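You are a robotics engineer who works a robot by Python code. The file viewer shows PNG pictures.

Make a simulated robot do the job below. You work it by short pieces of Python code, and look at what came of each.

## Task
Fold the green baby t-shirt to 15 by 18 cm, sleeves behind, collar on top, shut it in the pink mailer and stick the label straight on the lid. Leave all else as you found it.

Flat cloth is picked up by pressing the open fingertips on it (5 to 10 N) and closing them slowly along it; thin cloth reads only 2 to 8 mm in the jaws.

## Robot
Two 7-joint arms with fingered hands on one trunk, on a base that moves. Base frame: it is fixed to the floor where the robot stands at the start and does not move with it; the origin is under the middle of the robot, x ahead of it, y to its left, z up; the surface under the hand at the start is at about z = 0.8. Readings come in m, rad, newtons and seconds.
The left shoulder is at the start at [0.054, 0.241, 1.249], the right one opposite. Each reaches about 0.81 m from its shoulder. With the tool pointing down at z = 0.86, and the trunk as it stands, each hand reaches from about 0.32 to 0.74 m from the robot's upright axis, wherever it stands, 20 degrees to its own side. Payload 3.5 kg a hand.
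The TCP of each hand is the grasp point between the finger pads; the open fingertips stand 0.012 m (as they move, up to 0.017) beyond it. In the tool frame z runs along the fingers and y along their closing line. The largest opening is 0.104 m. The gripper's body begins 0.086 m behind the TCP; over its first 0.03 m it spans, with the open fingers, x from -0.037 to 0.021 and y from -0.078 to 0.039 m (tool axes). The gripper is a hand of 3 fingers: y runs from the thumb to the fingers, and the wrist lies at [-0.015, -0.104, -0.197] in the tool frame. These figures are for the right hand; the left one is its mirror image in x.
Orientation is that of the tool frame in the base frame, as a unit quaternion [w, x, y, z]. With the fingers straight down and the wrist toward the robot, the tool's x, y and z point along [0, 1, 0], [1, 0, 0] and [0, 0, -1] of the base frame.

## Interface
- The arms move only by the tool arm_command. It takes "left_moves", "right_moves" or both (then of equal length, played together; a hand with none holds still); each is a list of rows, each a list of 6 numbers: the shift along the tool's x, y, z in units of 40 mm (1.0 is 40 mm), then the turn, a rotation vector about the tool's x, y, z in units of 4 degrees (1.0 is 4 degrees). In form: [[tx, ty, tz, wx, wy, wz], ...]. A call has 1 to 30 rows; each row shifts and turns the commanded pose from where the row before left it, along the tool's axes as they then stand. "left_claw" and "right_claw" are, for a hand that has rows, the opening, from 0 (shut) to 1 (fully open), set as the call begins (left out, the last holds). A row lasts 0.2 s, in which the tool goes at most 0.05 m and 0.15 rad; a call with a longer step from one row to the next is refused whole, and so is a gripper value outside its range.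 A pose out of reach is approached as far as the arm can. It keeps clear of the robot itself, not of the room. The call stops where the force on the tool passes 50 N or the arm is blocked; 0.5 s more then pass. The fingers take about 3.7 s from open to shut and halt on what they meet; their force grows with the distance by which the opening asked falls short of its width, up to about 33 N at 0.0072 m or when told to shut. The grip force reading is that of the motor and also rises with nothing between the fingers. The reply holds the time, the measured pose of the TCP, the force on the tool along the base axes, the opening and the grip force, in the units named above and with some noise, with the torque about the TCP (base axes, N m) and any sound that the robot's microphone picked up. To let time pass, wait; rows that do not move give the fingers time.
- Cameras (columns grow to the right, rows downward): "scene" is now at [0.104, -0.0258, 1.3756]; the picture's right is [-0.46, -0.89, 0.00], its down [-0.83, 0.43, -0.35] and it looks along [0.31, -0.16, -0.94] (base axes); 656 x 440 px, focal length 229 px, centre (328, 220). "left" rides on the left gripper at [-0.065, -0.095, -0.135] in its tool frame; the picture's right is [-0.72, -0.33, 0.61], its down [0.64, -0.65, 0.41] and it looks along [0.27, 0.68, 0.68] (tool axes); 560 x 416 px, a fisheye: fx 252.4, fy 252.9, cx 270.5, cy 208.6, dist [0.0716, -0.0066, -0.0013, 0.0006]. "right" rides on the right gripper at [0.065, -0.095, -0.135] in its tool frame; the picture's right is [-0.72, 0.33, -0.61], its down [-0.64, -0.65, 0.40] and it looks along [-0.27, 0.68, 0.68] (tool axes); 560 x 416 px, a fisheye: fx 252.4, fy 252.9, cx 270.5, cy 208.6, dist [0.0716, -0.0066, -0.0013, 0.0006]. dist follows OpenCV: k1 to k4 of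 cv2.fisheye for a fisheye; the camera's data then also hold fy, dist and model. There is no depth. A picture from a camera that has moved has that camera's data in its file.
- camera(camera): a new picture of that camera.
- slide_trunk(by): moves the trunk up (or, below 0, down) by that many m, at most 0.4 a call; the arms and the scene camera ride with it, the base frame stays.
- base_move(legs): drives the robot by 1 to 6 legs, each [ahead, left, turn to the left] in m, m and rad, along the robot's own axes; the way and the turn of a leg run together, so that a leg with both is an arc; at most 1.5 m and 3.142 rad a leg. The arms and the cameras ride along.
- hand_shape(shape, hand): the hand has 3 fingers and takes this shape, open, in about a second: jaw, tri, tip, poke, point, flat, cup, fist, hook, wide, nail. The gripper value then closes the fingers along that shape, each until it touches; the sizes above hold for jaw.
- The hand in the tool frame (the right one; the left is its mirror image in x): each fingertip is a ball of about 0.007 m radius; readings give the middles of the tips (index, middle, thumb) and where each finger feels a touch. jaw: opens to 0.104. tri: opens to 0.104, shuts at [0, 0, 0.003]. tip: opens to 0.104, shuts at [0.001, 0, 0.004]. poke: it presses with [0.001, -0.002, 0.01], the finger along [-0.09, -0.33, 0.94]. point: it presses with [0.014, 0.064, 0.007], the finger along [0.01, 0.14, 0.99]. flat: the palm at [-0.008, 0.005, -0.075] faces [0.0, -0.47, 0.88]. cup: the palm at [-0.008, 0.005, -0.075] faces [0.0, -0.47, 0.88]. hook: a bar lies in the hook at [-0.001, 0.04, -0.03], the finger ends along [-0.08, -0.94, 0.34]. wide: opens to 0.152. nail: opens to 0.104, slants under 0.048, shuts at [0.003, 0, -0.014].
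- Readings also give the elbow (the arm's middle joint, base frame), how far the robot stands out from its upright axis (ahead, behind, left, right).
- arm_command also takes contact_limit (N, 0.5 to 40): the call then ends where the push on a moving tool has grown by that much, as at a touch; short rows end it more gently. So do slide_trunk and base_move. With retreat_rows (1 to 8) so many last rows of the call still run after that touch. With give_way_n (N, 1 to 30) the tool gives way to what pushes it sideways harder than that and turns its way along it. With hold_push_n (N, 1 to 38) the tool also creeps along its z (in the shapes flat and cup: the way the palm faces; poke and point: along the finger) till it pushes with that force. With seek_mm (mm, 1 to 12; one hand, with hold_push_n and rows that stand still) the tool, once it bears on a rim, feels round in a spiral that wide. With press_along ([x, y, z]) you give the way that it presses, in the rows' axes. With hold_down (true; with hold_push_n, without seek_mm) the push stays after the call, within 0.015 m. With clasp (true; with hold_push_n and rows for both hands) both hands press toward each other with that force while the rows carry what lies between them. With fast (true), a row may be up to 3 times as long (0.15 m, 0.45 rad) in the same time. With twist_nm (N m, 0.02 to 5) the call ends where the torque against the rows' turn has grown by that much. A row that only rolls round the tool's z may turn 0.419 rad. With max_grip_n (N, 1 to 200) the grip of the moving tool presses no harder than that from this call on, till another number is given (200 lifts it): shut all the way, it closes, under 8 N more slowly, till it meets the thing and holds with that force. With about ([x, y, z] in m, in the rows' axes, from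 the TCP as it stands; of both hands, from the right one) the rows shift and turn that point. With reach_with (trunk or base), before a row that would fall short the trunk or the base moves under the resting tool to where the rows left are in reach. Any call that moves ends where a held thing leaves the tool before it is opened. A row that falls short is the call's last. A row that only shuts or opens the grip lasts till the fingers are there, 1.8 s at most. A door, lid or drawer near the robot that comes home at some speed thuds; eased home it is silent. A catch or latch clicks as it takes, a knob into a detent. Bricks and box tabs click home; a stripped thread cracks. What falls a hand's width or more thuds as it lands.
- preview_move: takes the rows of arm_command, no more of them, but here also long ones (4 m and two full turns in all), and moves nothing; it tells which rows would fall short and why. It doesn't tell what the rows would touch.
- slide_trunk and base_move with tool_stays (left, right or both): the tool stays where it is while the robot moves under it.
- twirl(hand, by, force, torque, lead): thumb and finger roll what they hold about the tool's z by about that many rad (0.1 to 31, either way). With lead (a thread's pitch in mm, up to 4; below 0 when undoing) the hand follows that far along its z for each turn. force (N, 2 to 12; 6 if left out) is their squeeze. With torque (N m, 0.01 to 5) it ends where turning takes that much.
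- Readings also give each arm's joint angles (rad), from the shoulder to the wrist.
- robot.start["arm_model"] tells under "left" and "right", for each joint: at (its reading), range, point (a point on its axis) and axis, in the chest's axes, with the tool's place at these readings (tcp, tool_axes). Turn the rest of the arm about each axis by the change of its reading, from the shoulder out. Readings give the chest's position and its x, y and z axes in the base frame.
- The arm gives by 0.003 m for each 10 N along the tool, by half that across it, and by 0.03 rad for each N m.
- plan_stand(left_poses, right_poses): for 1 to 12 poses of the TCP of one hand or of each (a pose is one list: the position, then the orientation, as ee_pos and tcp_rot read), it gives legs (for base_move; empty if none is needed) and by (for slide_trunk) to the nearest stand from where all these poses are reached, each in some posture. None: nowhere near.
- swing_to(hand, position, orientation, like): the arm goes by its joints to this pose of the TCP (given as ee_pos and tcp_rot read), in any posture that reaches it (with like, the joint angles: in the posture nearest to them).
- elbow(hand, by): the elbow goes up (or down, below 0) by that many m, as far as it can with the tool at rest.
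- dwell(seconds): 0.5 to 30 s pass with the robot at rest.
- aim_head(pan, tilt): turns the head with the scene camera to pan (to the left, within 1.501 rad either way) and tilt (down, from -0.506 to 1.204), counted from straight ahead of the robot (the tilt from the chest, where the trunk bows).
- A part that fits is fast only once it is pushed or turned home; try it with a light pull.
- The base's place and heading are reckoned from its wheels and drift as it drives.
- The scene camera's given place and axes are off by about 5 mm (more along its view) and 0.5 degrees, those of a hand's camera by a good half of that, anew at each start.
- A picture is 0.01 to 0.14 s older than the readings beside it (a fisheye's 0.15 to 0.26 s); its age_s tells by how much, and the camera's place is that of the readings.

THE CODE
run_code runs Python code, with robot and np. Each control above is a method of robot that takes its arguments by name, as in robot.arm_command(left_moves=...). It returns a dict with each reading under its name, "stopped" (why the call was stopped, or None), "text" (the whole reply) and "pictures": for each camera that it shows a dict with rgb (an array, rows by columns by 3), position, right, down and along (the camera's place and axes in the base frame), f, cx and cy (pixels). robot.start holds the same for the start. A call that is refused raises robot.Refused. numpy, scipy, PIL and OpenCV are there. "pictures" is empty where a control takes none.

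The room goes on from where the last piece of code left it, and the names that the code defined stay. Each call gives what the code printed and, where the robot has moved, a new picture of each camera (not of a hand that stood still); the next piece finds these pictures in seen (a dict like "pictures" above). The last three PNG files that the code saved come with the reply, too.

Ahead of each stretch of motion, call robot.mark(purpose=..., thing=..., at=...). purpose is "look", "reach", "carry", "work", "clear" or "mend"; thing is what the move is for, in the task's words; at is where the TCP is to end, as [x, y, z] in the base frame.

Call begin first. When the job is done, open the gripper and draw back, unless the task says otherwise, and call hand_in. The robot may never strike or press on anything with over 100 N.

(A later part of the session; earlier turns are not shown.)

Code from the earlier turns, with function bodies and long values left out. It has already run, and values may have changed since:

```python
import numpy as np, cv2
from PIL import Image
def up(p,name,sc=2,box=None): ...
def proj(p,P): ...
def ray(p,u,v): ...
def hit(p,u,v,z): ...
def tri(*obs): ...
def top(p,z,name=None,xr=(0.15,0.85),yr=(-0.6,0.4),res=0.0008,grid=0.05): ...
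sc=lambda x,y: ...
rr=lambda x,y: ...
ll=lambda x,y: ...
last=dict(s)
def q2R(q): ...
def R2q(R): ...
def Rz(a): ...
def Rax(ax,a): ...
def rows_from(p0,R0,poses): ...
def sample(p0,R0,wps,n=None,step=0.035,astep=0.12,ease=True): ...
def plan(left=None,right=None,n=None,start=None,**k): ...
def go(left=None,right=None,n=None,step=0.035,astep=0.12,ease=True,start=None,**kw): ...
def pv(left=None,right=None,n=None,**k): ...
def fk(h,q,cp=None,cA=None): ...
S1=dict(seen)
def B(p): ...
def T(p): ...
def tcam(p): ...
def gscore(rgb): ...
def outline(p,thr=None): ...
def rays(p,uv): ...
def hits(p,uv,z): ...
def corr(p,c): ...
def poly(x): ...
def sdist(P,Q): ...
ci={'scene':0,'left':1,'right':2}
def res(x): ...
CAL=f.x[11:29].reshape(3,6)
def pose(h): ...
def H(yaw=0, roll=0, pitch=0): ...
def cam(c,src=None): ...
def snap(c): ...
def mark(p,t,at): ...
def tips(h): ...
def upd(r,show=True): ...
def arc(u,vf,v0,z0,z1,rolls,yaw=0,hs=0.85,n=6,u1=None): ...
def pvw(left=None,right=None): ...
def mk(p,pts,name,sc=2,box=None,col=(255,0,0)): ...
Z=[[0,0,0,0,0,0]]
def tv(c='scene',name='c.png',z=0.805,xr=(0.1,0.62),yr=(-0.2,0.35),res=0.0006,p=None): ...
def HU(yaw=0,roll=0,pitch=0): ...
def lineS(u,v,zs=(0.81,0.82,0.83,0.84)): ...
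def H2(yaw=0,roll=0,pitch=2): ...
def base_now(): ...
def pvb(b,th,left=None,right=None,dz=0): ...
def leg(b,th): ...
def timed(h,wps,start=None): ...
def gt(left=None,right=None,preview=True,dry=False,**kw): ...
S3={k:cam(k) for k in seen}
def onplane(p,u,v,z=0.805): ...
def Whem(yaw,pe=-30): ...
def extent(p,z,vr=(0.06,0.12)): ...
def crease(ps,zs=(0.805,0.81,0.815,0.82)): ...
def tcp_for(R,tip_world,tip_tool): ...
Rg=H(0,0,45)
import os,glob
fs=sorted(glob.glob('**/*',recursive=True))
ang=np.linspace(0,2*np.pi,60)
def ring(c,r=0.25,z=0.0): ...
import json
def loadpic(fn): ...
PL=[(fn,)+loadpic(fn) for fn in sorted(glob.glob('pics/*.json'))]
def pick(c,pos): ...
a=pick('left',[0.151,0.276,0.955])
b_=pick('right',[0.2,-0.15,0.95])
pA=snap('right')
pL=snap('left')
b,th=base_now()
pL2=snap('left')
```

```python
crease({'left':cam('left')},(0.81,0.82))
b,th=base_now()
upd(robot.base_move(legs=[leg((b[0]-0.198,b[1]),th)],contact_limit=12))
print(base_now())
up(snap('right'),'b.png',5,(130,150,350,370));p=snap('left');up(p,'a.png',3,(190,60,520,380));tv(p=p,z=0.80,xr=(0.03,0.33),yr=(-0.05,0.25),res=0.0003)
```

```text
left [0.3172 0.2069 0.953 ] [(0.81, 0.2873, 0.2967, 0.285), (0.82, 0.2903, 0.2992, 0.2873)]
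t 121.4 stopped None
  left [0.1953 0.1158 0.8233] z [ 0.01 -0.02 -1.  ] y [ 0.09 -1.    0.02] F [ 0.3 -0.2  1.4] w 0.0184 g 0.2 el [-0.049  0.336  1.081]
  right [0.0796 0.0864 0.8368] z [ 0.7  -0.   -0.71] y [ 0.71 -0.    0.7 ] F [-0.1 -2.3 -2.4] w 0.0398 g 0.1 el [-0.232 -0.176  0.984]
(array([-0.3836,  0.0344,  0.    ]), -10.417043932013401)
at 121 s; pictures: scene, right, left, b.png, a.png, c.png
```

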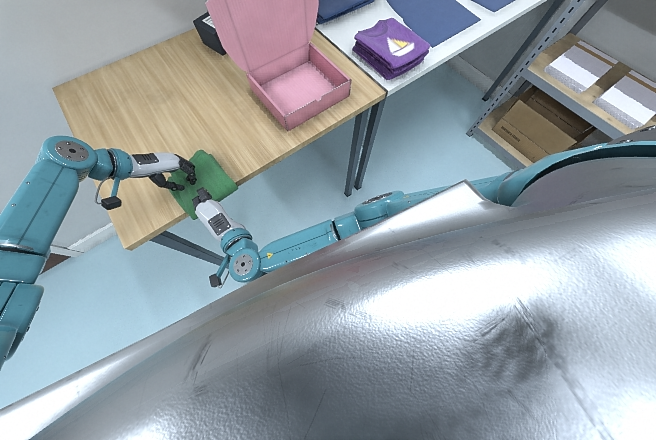

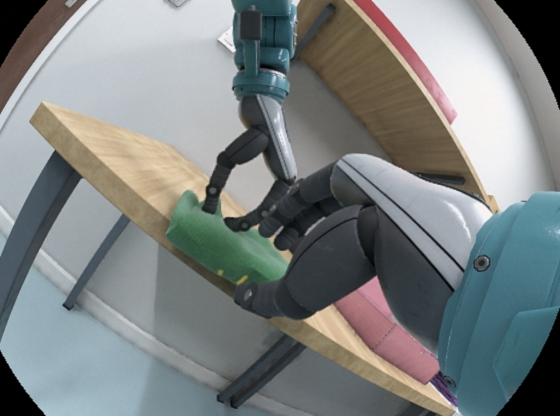

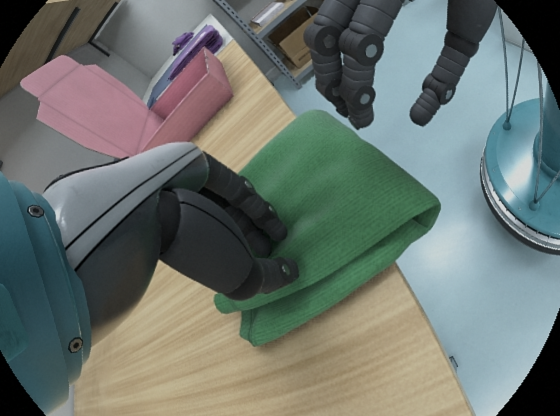

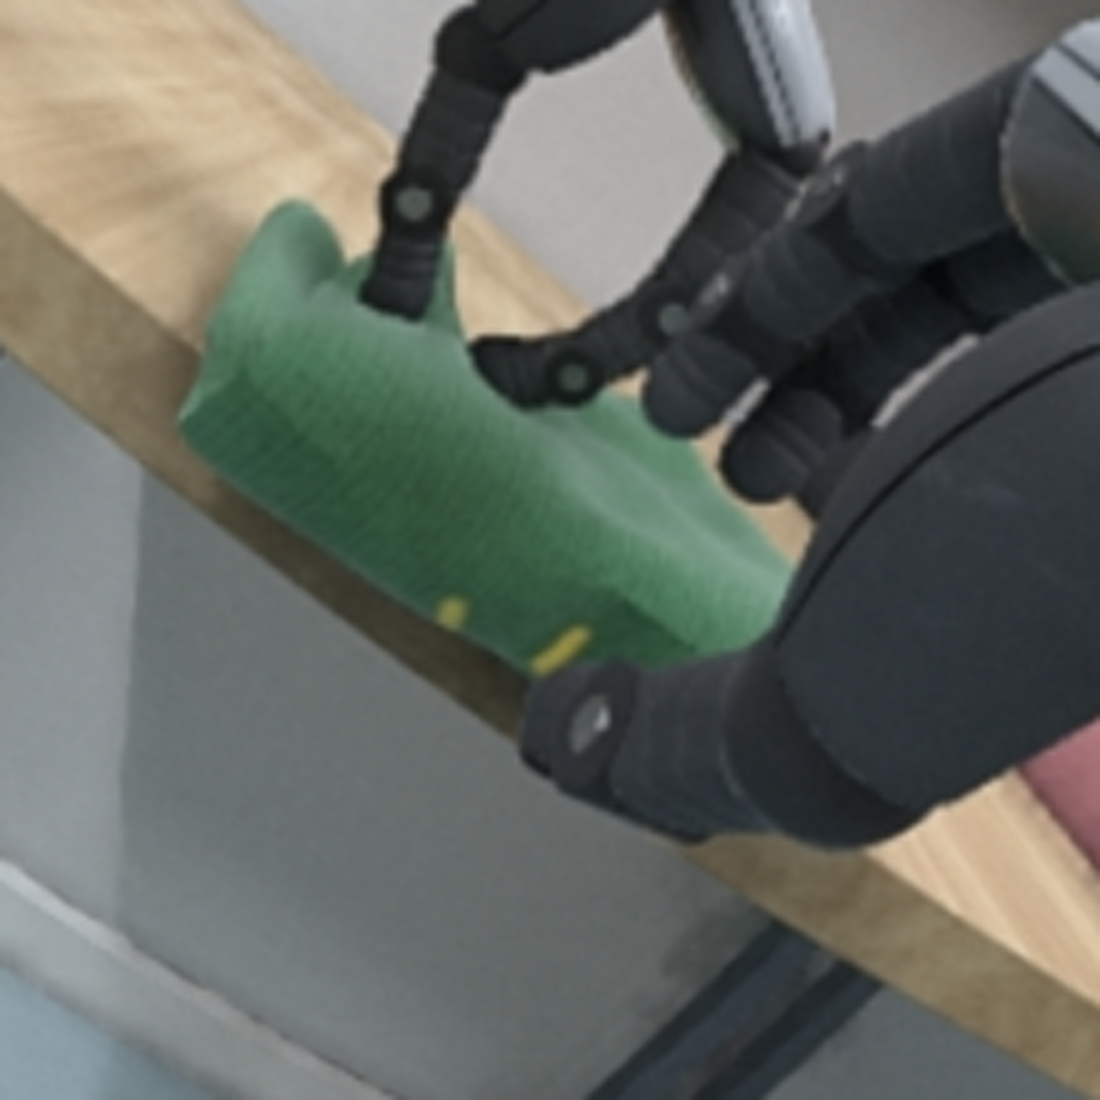

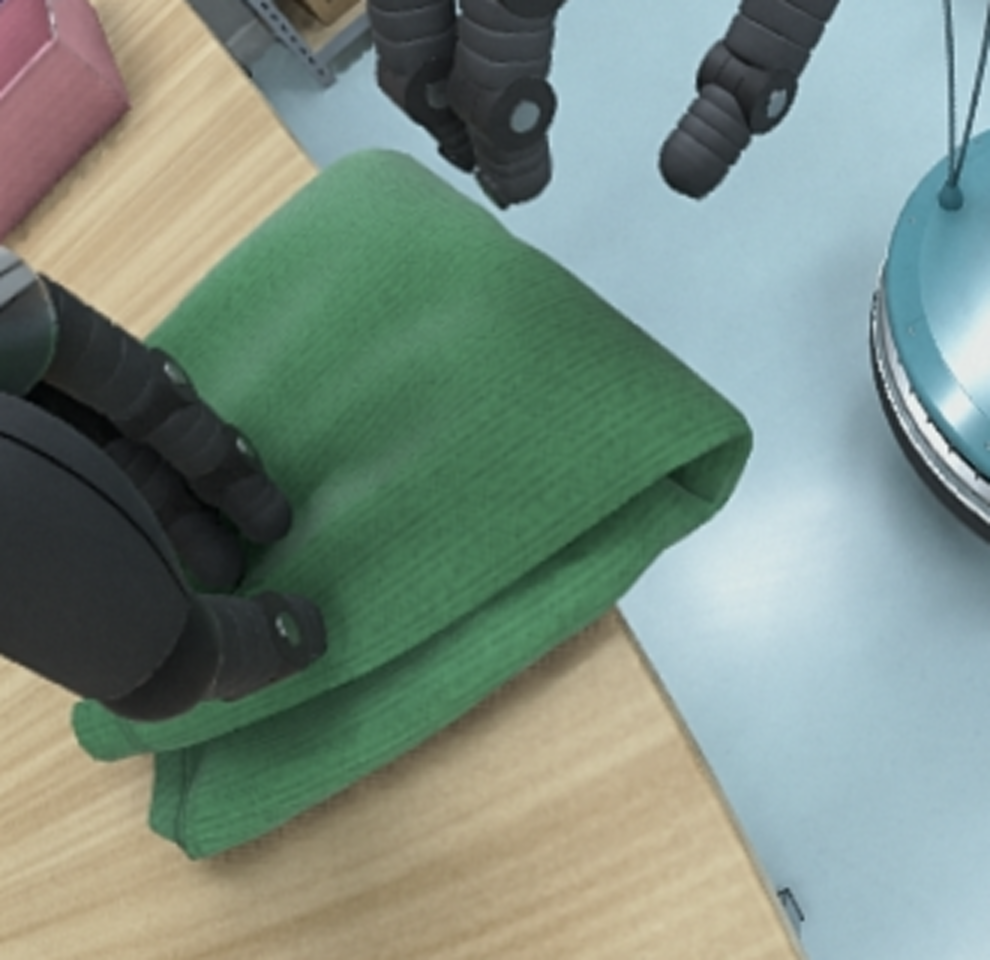

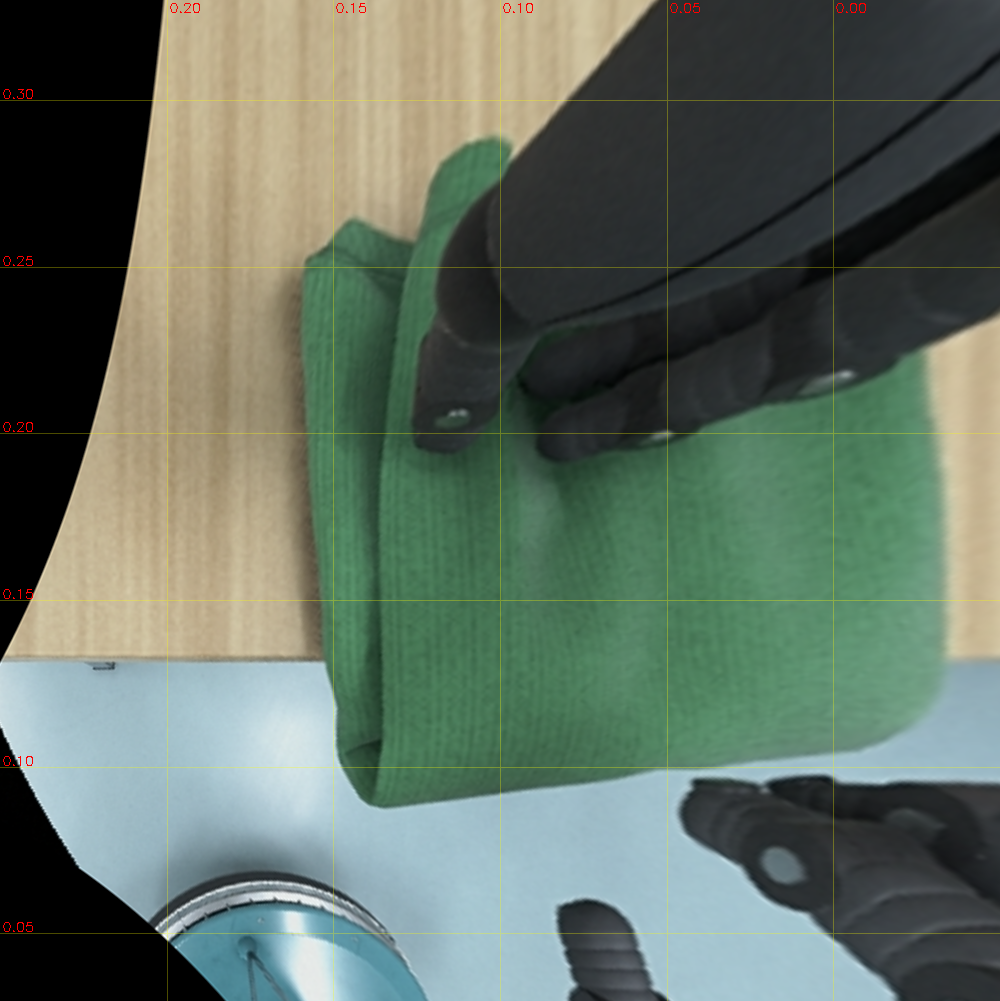

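```python
for pit in(80,72,65):
    Rg=H(5,0,pit)
    Rw=[(6,[0.066,0.073,0.814],Rg),(11,[0.116,0.077,0.812],Rg)]
    try:
        gt(right=Rw,dry=True);break
    except SystemExit: print('no',pit)
else: raise SystemExit('none')
print(pit)
mark("reach","green baby t-shirt, crease of the folded packet",[0.116,0.077,0.812])
gt(right=Rw[:1],right_claw=0.52)
gt(right=[(5,[0.116,0.077,0.812],Rg)],contact_limit=5)
print(tips('right'))
up(snap('right'),'b.png',5,(130,150,350,370));up(snap('left'),'a.png',4,(260,40,520,300))
```

```text
right hand would fall short: row 4, 5, 6, 7, 8, 9, 10, 11 (row 4: the arm would meet the robot's body; short by 0.007 m and 0.105 rad; the last pose is in reach with the trunk moved by -0.15 m; with reach_with the robot looks for a place from which the rows are in reach)
right fingertips at the last pose, as now bent (base frame): [[0.136, 0.062, 0.837], [0.134, 0.045, 0.838], [0.125, 0.057, 0.784]]
no 80
right hand would fall short: row 5, 6, 7, 8, 9, 10, 11 (row 5: the arm would meet the robot's body; short by 0.006 m and 0.087 rad; the last pose is in reach with the trunk moved by -0.1 m; with reach_with the robot looks for a place from which the rows are in reach)
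right fingertips at the last pose, as now bent (base frame): [[0.139, 0.062, 0.835], [0.138, 0.045, 0.836], [0.121, 0.058, 0.784]]
no 72
right hand would fall short: row 7, 8, 9, 10, 11 (row 7: the arm would meet the robot's body; short by 0.005 m and 0.0 rad; the last pose is in reach with the trunk moved by -0.05 m; with reach_with the robot looks for a place from which the rows are in reach)
right fingertips at the last pose, as now bent (base frame): [[0.142, 0.062, 0.833], [0.141, 0.045, 0.834], [0.117, 0.058, 0.785]]
no 65
Traceback (most recent call last):
  File "code57", line 8, in <module>
    else: raise SystemExit('none')
          ^^^^^^^^^^^^^^^^^^^^^^^^
SystemExit: none
at 121 s; pictures: scene
```

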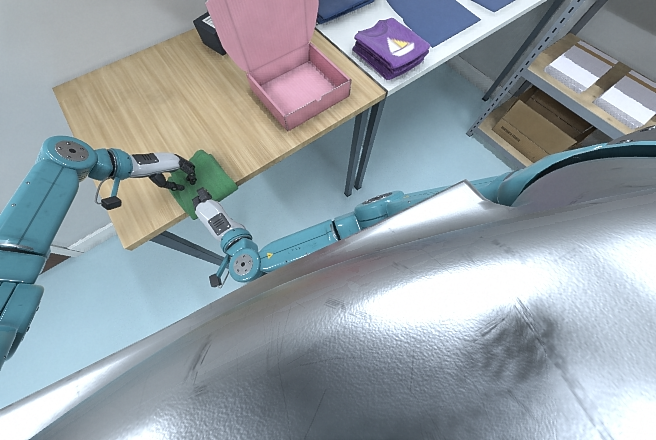

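```python
mark("reach","green baby t-shirt, crease of the folded packet",[0.116,0.077,0.812])
upd(robot.slide_trunk(by=-0.11,tool_stays='both'))
for pit in(78,72,65):
    Rg=H(5,0,pit)
    Rw=[(6,[0.066,0.073,0.814],Rg),(11,[0.116,0.077,0.812],Rg)]
    try:
        gt(right=Rw,dry=True);break
    except SystemExit: print('no',pit)
else: raise SystemExit('none')
print(pit)
gt(right=Rw[:1],right_claw=0.52)
gt(right=[(5,[0.116,0.077,0.812],Rg)],contact_limit=5)
print(tips('right'))
up(snap('right'),'b.png',5,(130,150,350,370));up(snap('left'),'a.png',4,(260,40,520,300))
```

```text
t 123.6 stopped None
  left [0.1954 0.116  0.8245] z [ 0.01 -0.02 -1.  ] y [ 0.09 -1.    0.02] F [-0.2 -0.1  0.9] w 0.0184 g 0.8 el [-0.025  0.391  1.   ]
  right [0.0799 0.0859 0.8378] z [ 0.7  -0.   -0.71] y [ 0.71 -0.    0.7 ] F [-0.5 -2.4 -2.9] w 0.0398 g 0.0 el [-0.203 -0.197  0.87 ]
ok 11
78
t 125.8 stopped None
  left [0.1951 0.1157 0.8236] z [ 0.01 -0.02 -1.  ] y [ 0.09 -1.    0.02] F [0.  0.  1.4] w 0.0184 g 1.0 el [-0.025  0.39   0.999]
  right [0.0656 0.0731 0.8122] z [ 0.97  0.09 -0.21] y [0.2  0.01 0.98] F [-0.6 -3.5 -4. ] w 0.0517 g 0.1 el [-0.204 -0.207  0.869]
t 128.9 stopped None
  left [0.1951 0.1158 0.8236] z [ 0.01 -0.02 -1.  ] y [ 0.09 -1.    0.02] F [0.2 0.  1. ] w 0.0184 g 0.7 el [-0.025  0.39   0.999]
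  right [0.1152 0.077  0.8119] z [ 0.97  0.08 -0.21] y [0.21 0.02 0.98] F [-1.2 -3.5 -3.8] w 0.0517 g 0.0 el [-0.198 -0.188  0.873]
[[0.1255 0.0843 0.8453]
 [0.1268 0.0675 0.8447]
 [0.1112 0.0767 0.7774]]
at 129 s; pictures: scene, right, b.png, a.png
```

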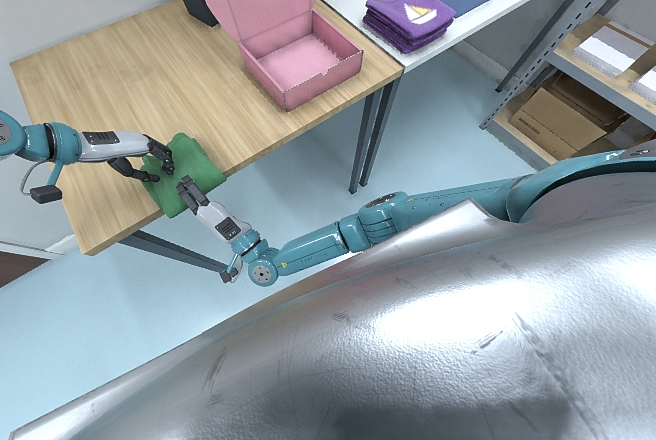

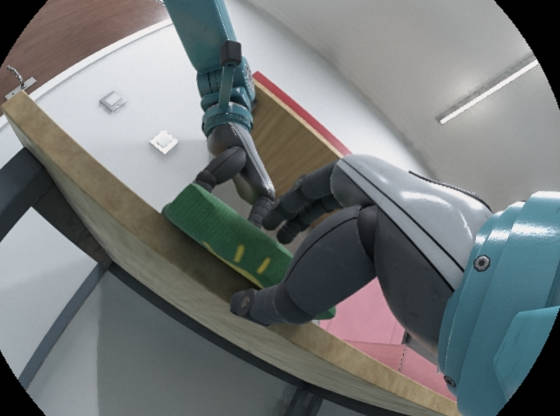

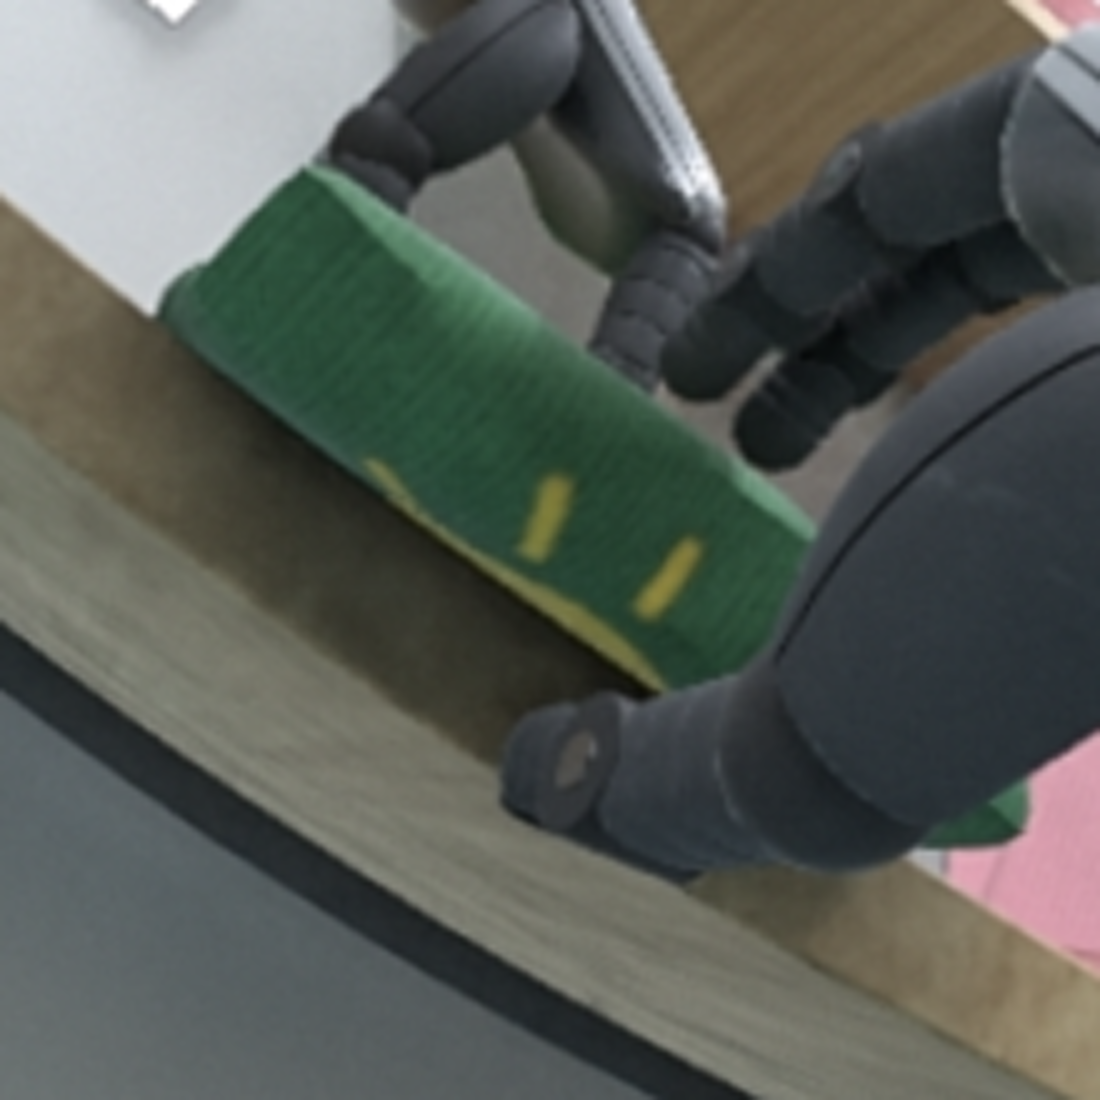

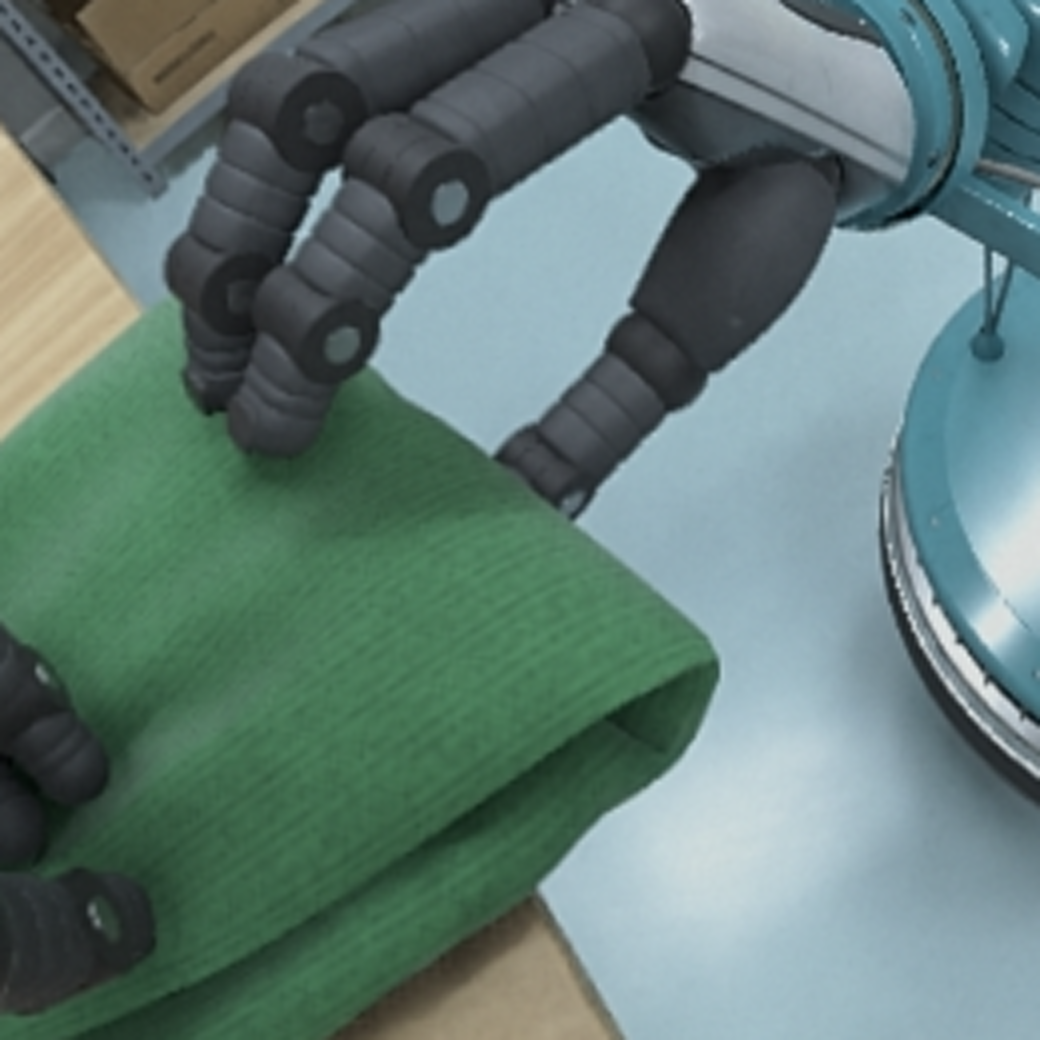

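```python
gt(right=[(4,[0.1185,0.077,0.8145],Rg),(11,None,None)],right_claw=0,max_grip_n=12)
print(tips('right'),last['right_fingertips'])
up(snap('right'),'b.png',5,(130,150,350,370));up(snap('left'),'a.png',4,(260,40,520,300))
```

```text
t 133.7 stopped None
  left [0.195  0.1157 0.8236] z [ 0.01 -0.02 -1.  ] y [ 0.09 -1.    0.02] F [0.3 0.2 0.8] w 0.0184 g 0.4 el [-0.025  0.39   0.999]
  right [0.1185 0.0769 0.8146] z [ 0.97  0.09 -0.21] y [0.21 0.02 0.98] F [-1.6 -3.2 -4. ] w 0.0 g 12.2 el [-0.196 -0.187  0.874]
   left_mean force [0.16, -0.05, 0.9]
   right_mean force [-1.84, -3.05, -3.9]
[[0.1234 0.0834 0.8182]
 [0.1246 0.0659 0.8184]
 [0.1198 0.0762 0.8034]] [[0.0061, 0.0047, 0.0046], [-0.0115, 0.0048, 0.0042], [-0.0008, -0.0107, 0.0035]]
at 134 s; pictures: scene, right, b.png, a.png
```

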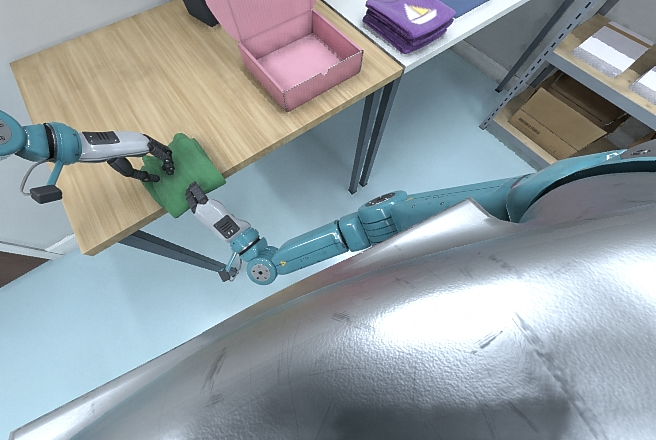

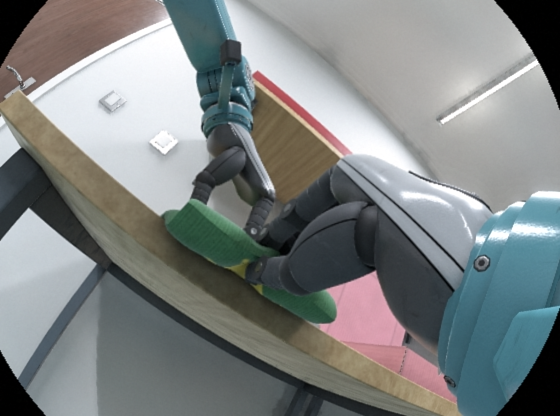

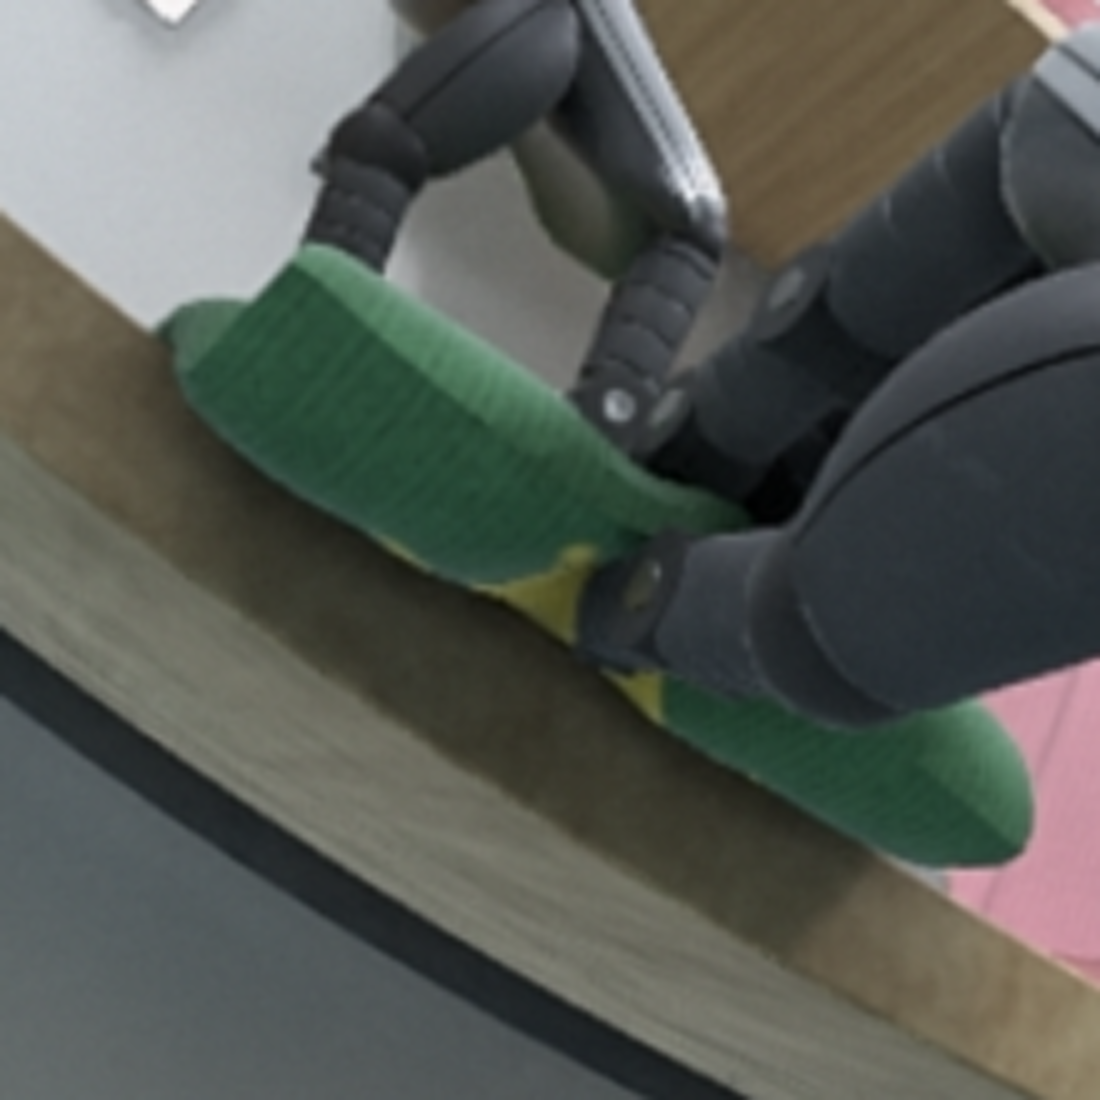

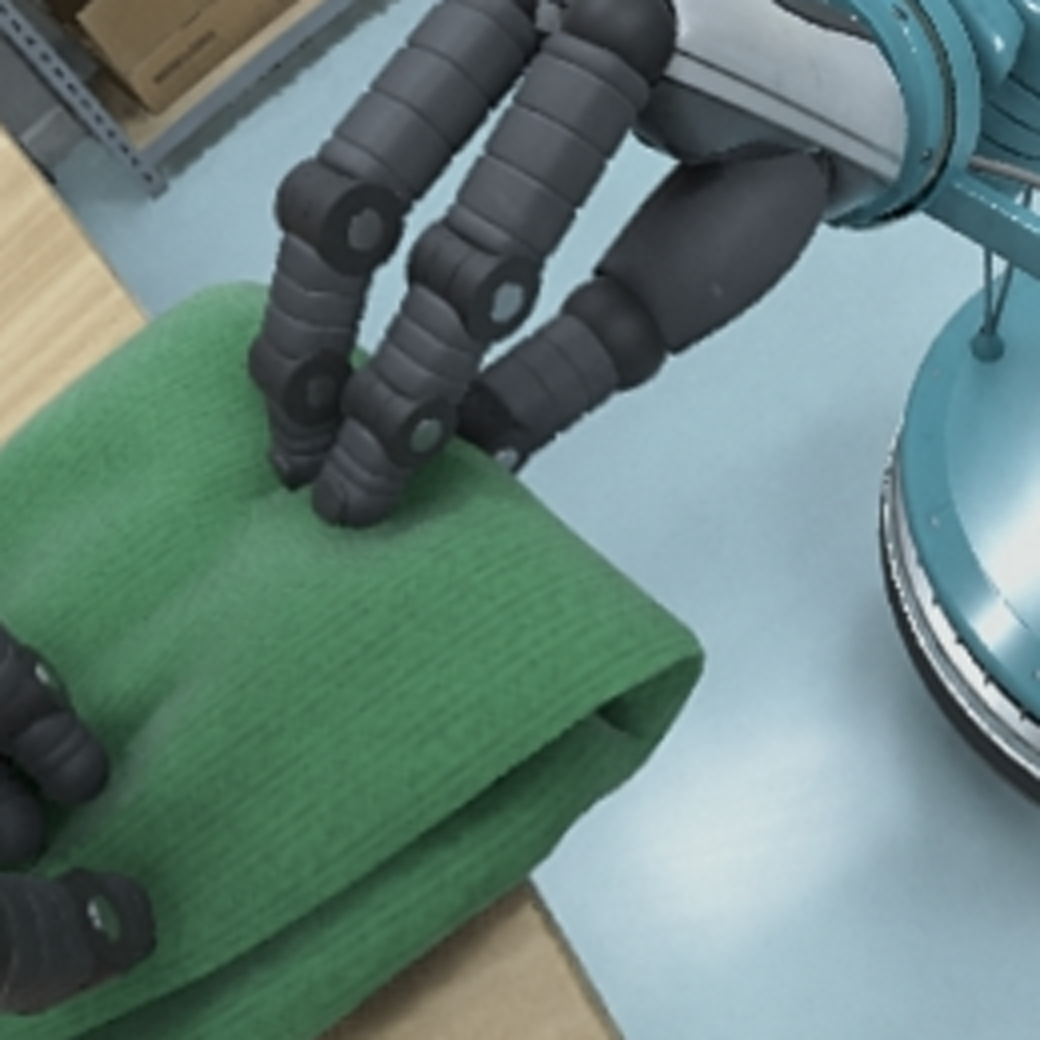

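```python
Lw=[(3,[0.195,0.13,0.86],H2(-85,0,2)),(10,[0.15,0.28,0.94],H2(-70,0,10))]
Rw=[(4,None,None),(8,[0.128,0.078,0.865],H(5,0,58)),(13,[0.16,0.081,0.925],H(5,0,32)),(18,[0.20,0.084,0.975],H(5,0,10)),(21,[0.21,0.084,1.0],H(5,0,0))]
gt(left=Lw,right=Rw,dry=True)
mark("carry","green baby t-shirt, folded",[0.21,0.084,1.0])
gt(left=Lw,right=Rw)
up(snap('left'),'a.png',3,(200,0,560,330));up(snap('right'),'b.png',4,(130,130,400,400));up(snap('scene'),'c.png',4,(60,0,360,220))
```

```text
ok 21
t 138.4 stopped None
  left [0.1505 0.2796 0.9402] z [ 0.06 -0.16 -0.98] y [ 0.34 -0.93  0.18] F [-0.4 -0.2  0.3] w 0.0234 g 0.1 el [-0.136  0.526  1.081]
  right [0.2097 0.0841 1.0002] z [ 0. -0. -1.] y [1.   0.09 0.  ] F [-0.5  0.1 -0.5] w 0.0 g 11.8 el [-0.047 -0.16   1.118]
at 139 s; pictures: scene, right, left, a.png, b.png, c.png
```

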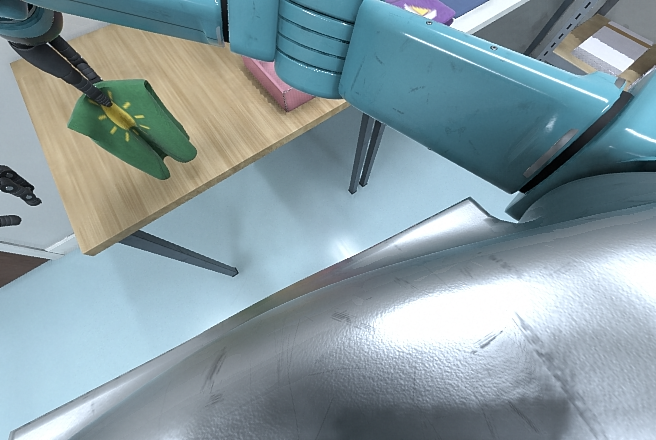

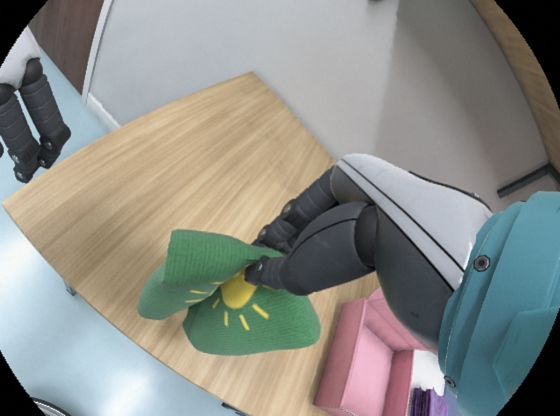

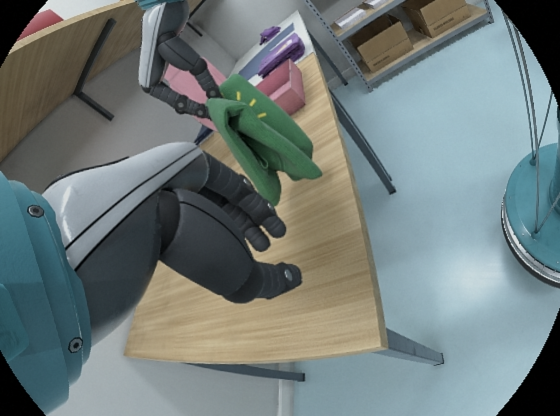

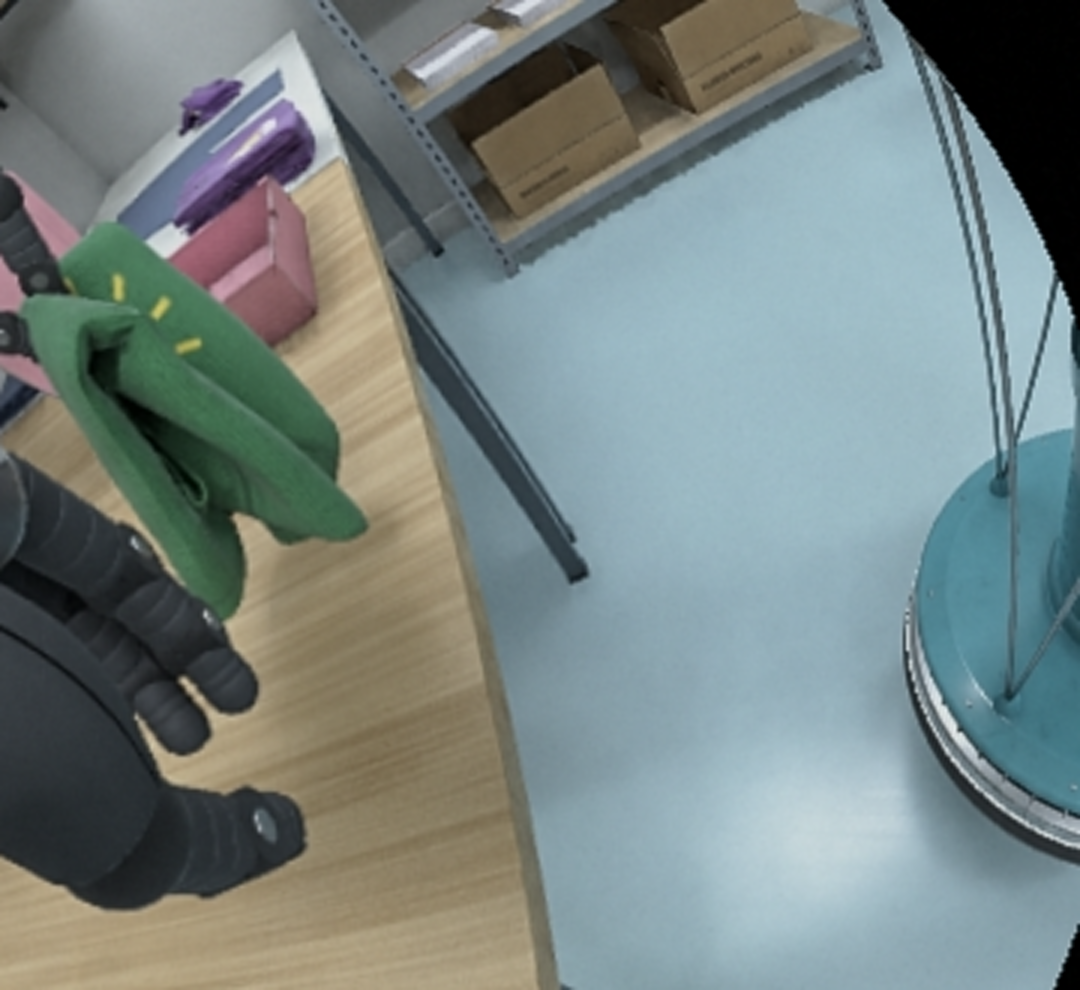

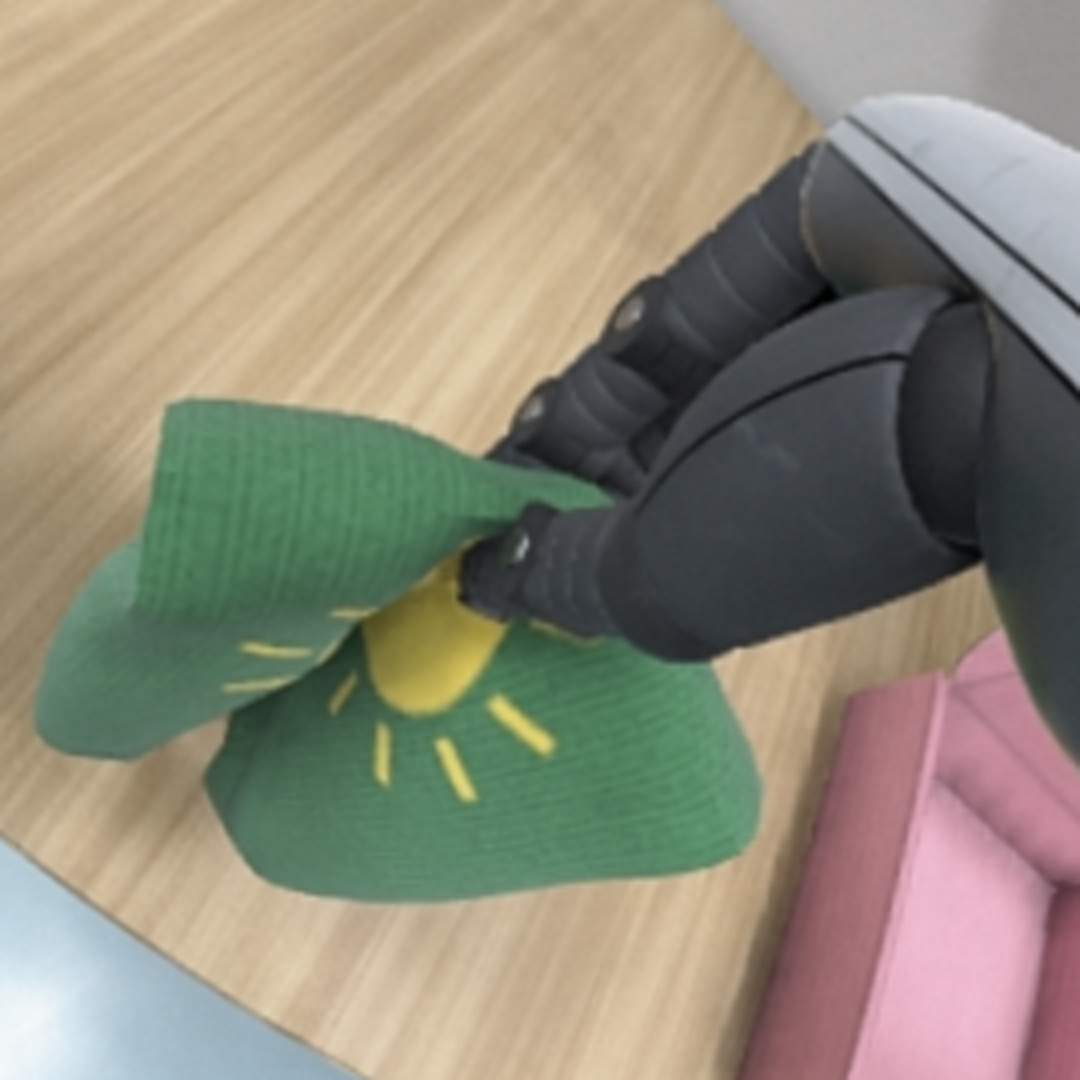

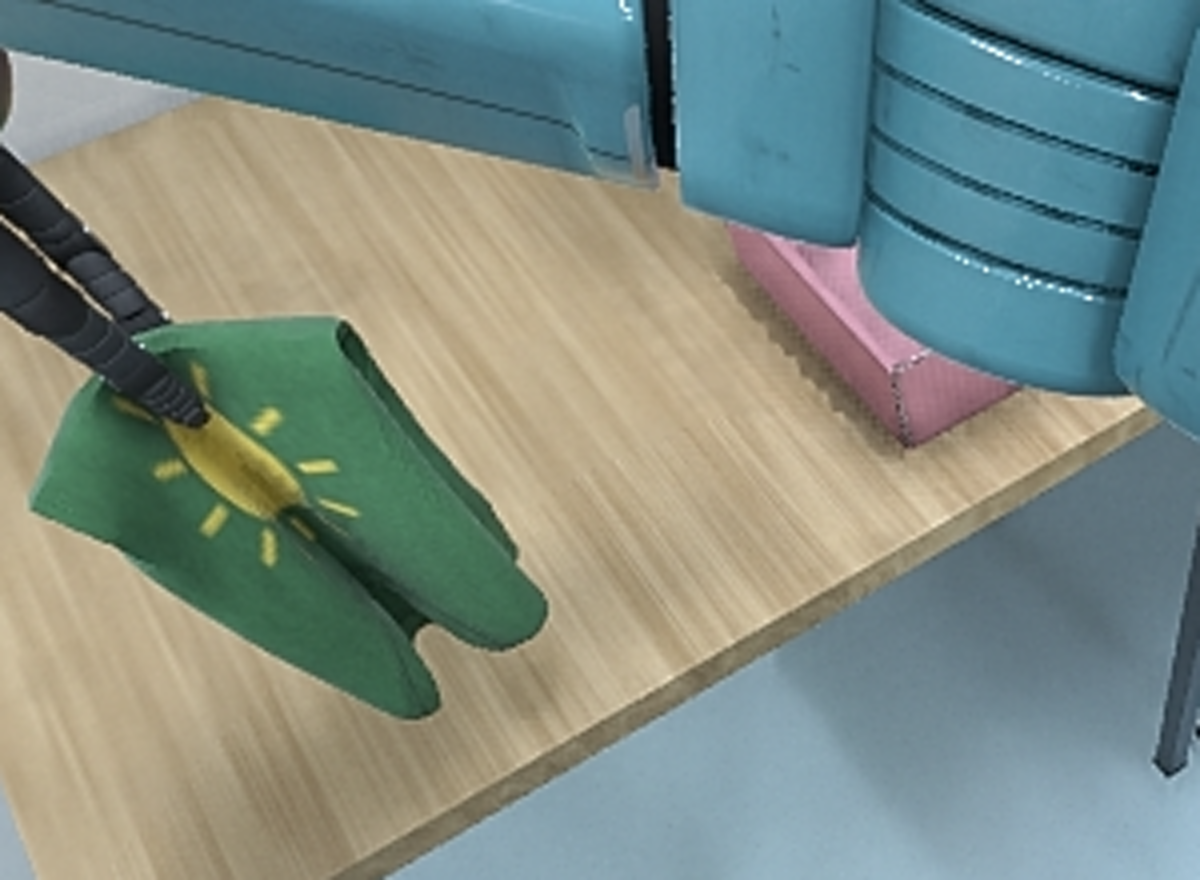

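```python
Sx={k:cam(k) for k in seen}
Sc=lambda x,y:(Sx['scene'],60+(x+.5)/4-.5,(y+.5)/4-.5);Lf=lambda x,y:(Sx['left'],200+(x+.5)/3-.5,(y+.5)/3-.5);Rr_=lambda x,y:(Sx['right'],130+(x+.5)/4-.5,130+(y+.5)/4-.5)
print('left lobe',tri(Sc(415,715),Lf(362,528),Rr_(60,745)))
print('crease L front',tri(Sc(32,510),Lf(135,320),Rr_(135,610)))
print('crease R',tri(Sc(338,320),Lf(108,224),Rr_(755,840)))
print('right lobe',tri(Sc(515,640),Lf(335,465),Rr_(260,860)))
# box corners from earlier views
print(hit(Sx['scene'],60+906/4,448/4,0.80), hit(Sx['left'],200+316/3,312/3,0.80))
print('rack leg',hit(Sx['left'],200+512/3,275/3,0),hit(Sx['left'],200+875/3,68/3,0),'table leg',hit(Sx['left'],200+578/3,580/3,0))
for nm,xy in dict(FLb=(566,1077),FRb=(982,885),BLb=(348,748)).items(): print(nm,hit(cam('scene',S1),280+(xy[0]+.5)/6-.5,(xy[1]+.5)/6-.5,0.80))
for z in(0.865,0.87,0.875):
    print(z,[hit(cam('scene',S1),280+(x+.5)/6-.5,(y+.5)/6-.5,z)[:2] for x,y in((580,1012),(1042,803),(352,672),(772,497))])
```

```text
left lobe (array([0.1607, 0.1063, 0.8442]), [1.4, 1.0, 3.2])
crease L front (array([0.1575, 0.1307, 0.9986]), [11.8, 9.1, 10.9])
crease R (array([0.186 , 0.0136, 1.0047]), [2.8, 2.6, 1.8])
right lobe (array([0.1718, 0.0435, 0.8427]), [2.0, 2.8, 5.9])
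[ 0.1988 -0.2161  0.8   ] [ 0.1958 -0.2225  0.8   ]
rack leg [ 0.036  -1.5559  0.    ] [-1.1268 -1.5564  0.    ] table leg [ 0.1924 -0.5178  0.    ]
FLb [ 0.1983 -0.2171  0.8   ]
FRb [ 0.1983 -0.4632  0.8   ]
BLb [ 0.422  -0.2168  0.8   ]
0.865 [array([ 0.1959, -0.2084]), array([ 0.1957, -0.4574]), array([ 0.4095, -0.2094]), array([ 0.4147, -0.4553])]
0.87 [array([ 0.1936, -0.2058]), array([ 0.1933, -0.4524]), array([ 0.405 , -0.2068]), array([ 0.4102, -0.4503])]
0.875 [array([ 0.1912, -0.2032]), array([ 0.191 , -0.4474]), array([ 0.4006, -0.2042]), array([ 0.4058, -0.4453])]
at 139 s; pictures: none, as the robot has not moved
```

```python
Wl=[([0.303,-0.30,1.09],H(70)),([0.303,-0.49,1.06],H(90)),([0.303,-0.485,0.98],H(90)),([0.303,-0.40,0.955],H(90,0,-15)),([0.303,-0.36,0.915],H(90,0,-20)),([0.303,-0.285,0.84],H(90,0,-8))]
pvb((-0.20-0.03,-0.33),0,right=Wl,dz=0.11)
mark("carry","green baby t-shirt, folded, to the pink mailer",[0.31,-0.26,1.11])
gt(right=[(8,[0.155,0.0,1.0],H(50))])
upd(robot.slide_trunk(by=0.11))
upd(robot.base_move(legs=[leg((-0.21,-0.33),0)]))
print(base_now())
```

```text
(-0.23, -0.33) 0 0.11 every row is in reach
t 141.3 stopped None
  left [0.1506 0.2799 0.9394] z [ 0.06 -0.17 -0.98] y [ 0.34 -0.93  0.18] F [-0.2 -0.1  0.4] w 0.0234 g 0.1 el [-0.136  0.527  1.081]
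  right [0.1554 0.0009 1.0005] z [-0.  0. -1.] y [0.64 0.77 0.  ] F [ 0.   0.4 -0.6] w 0.0 g 12.4 el [-0.053 -0.306  1.107]
t 143.3 stopped None
  left [0.1513 0.2801 1.0481] z [ 0.06 -0.17 -0.98] y [ 0.33 -0.93  0.18] F [-0.6 -0.6  0.6] w 0.0234 g 0.0 el [-0.135  0.497  1.138]
  right [0.156  0.0004 1.1091] z [-0.  0. -1.] y [ 0.64  0.77 -0.  ] F [ 0.1  0.5 -0.4] w 0.0 g 11.9 el [-0.083 -0.262  1.183]
t 146.1 stopped None
  left [0.2706 0.0082 1.0496] z [ 0.09 -0.15 -0.98] y [ 0.5  -0.85  0.18] F [-0.1  0.1  0.1] w 0.0234 g 0.0 el [-0.049  0.169  1.139]
  right [ 0.3254 -0.266   1.1104] z [ 0.  0. -1.] y [0.49 0.87 0.  ] F [0.  0.5 0. ] w 0.0 g 12.1 el [ 0.139 -0.567  1.184]
(array([-0.2121, -0.3295,  0.    ]), -0.1038036196585832)
at 146 s; pictures: scene, right, left
```

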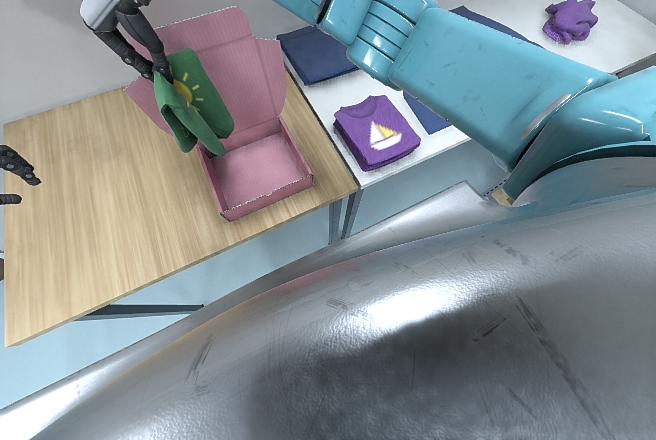

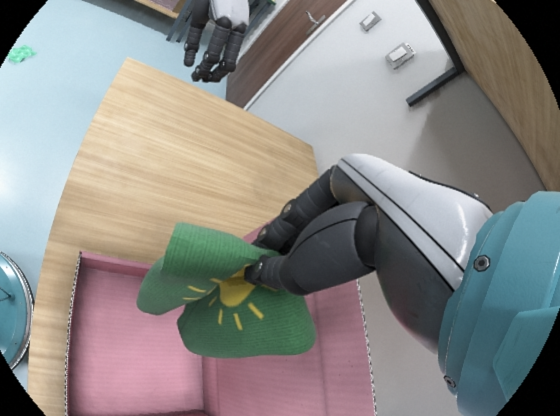

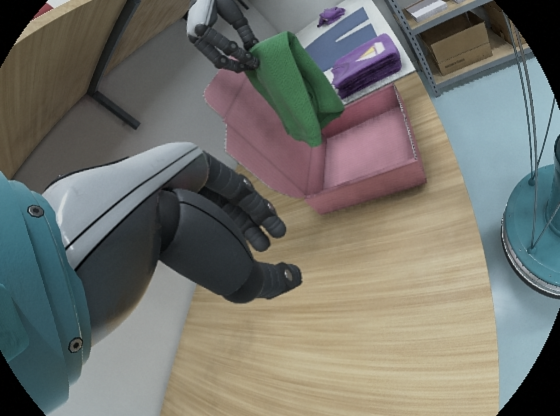

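```python
S4={k:cam(k) for k in seen}
up(S4['scene'],'a.png',6,(110,0,340,235));up(S4['left'],'b.png',5,(190,20,450,230));up(S4['right'],'c.png',3,(40,190,400,416))
```

```text
at 146 s; pictures: a.png, b.png, c.png
```

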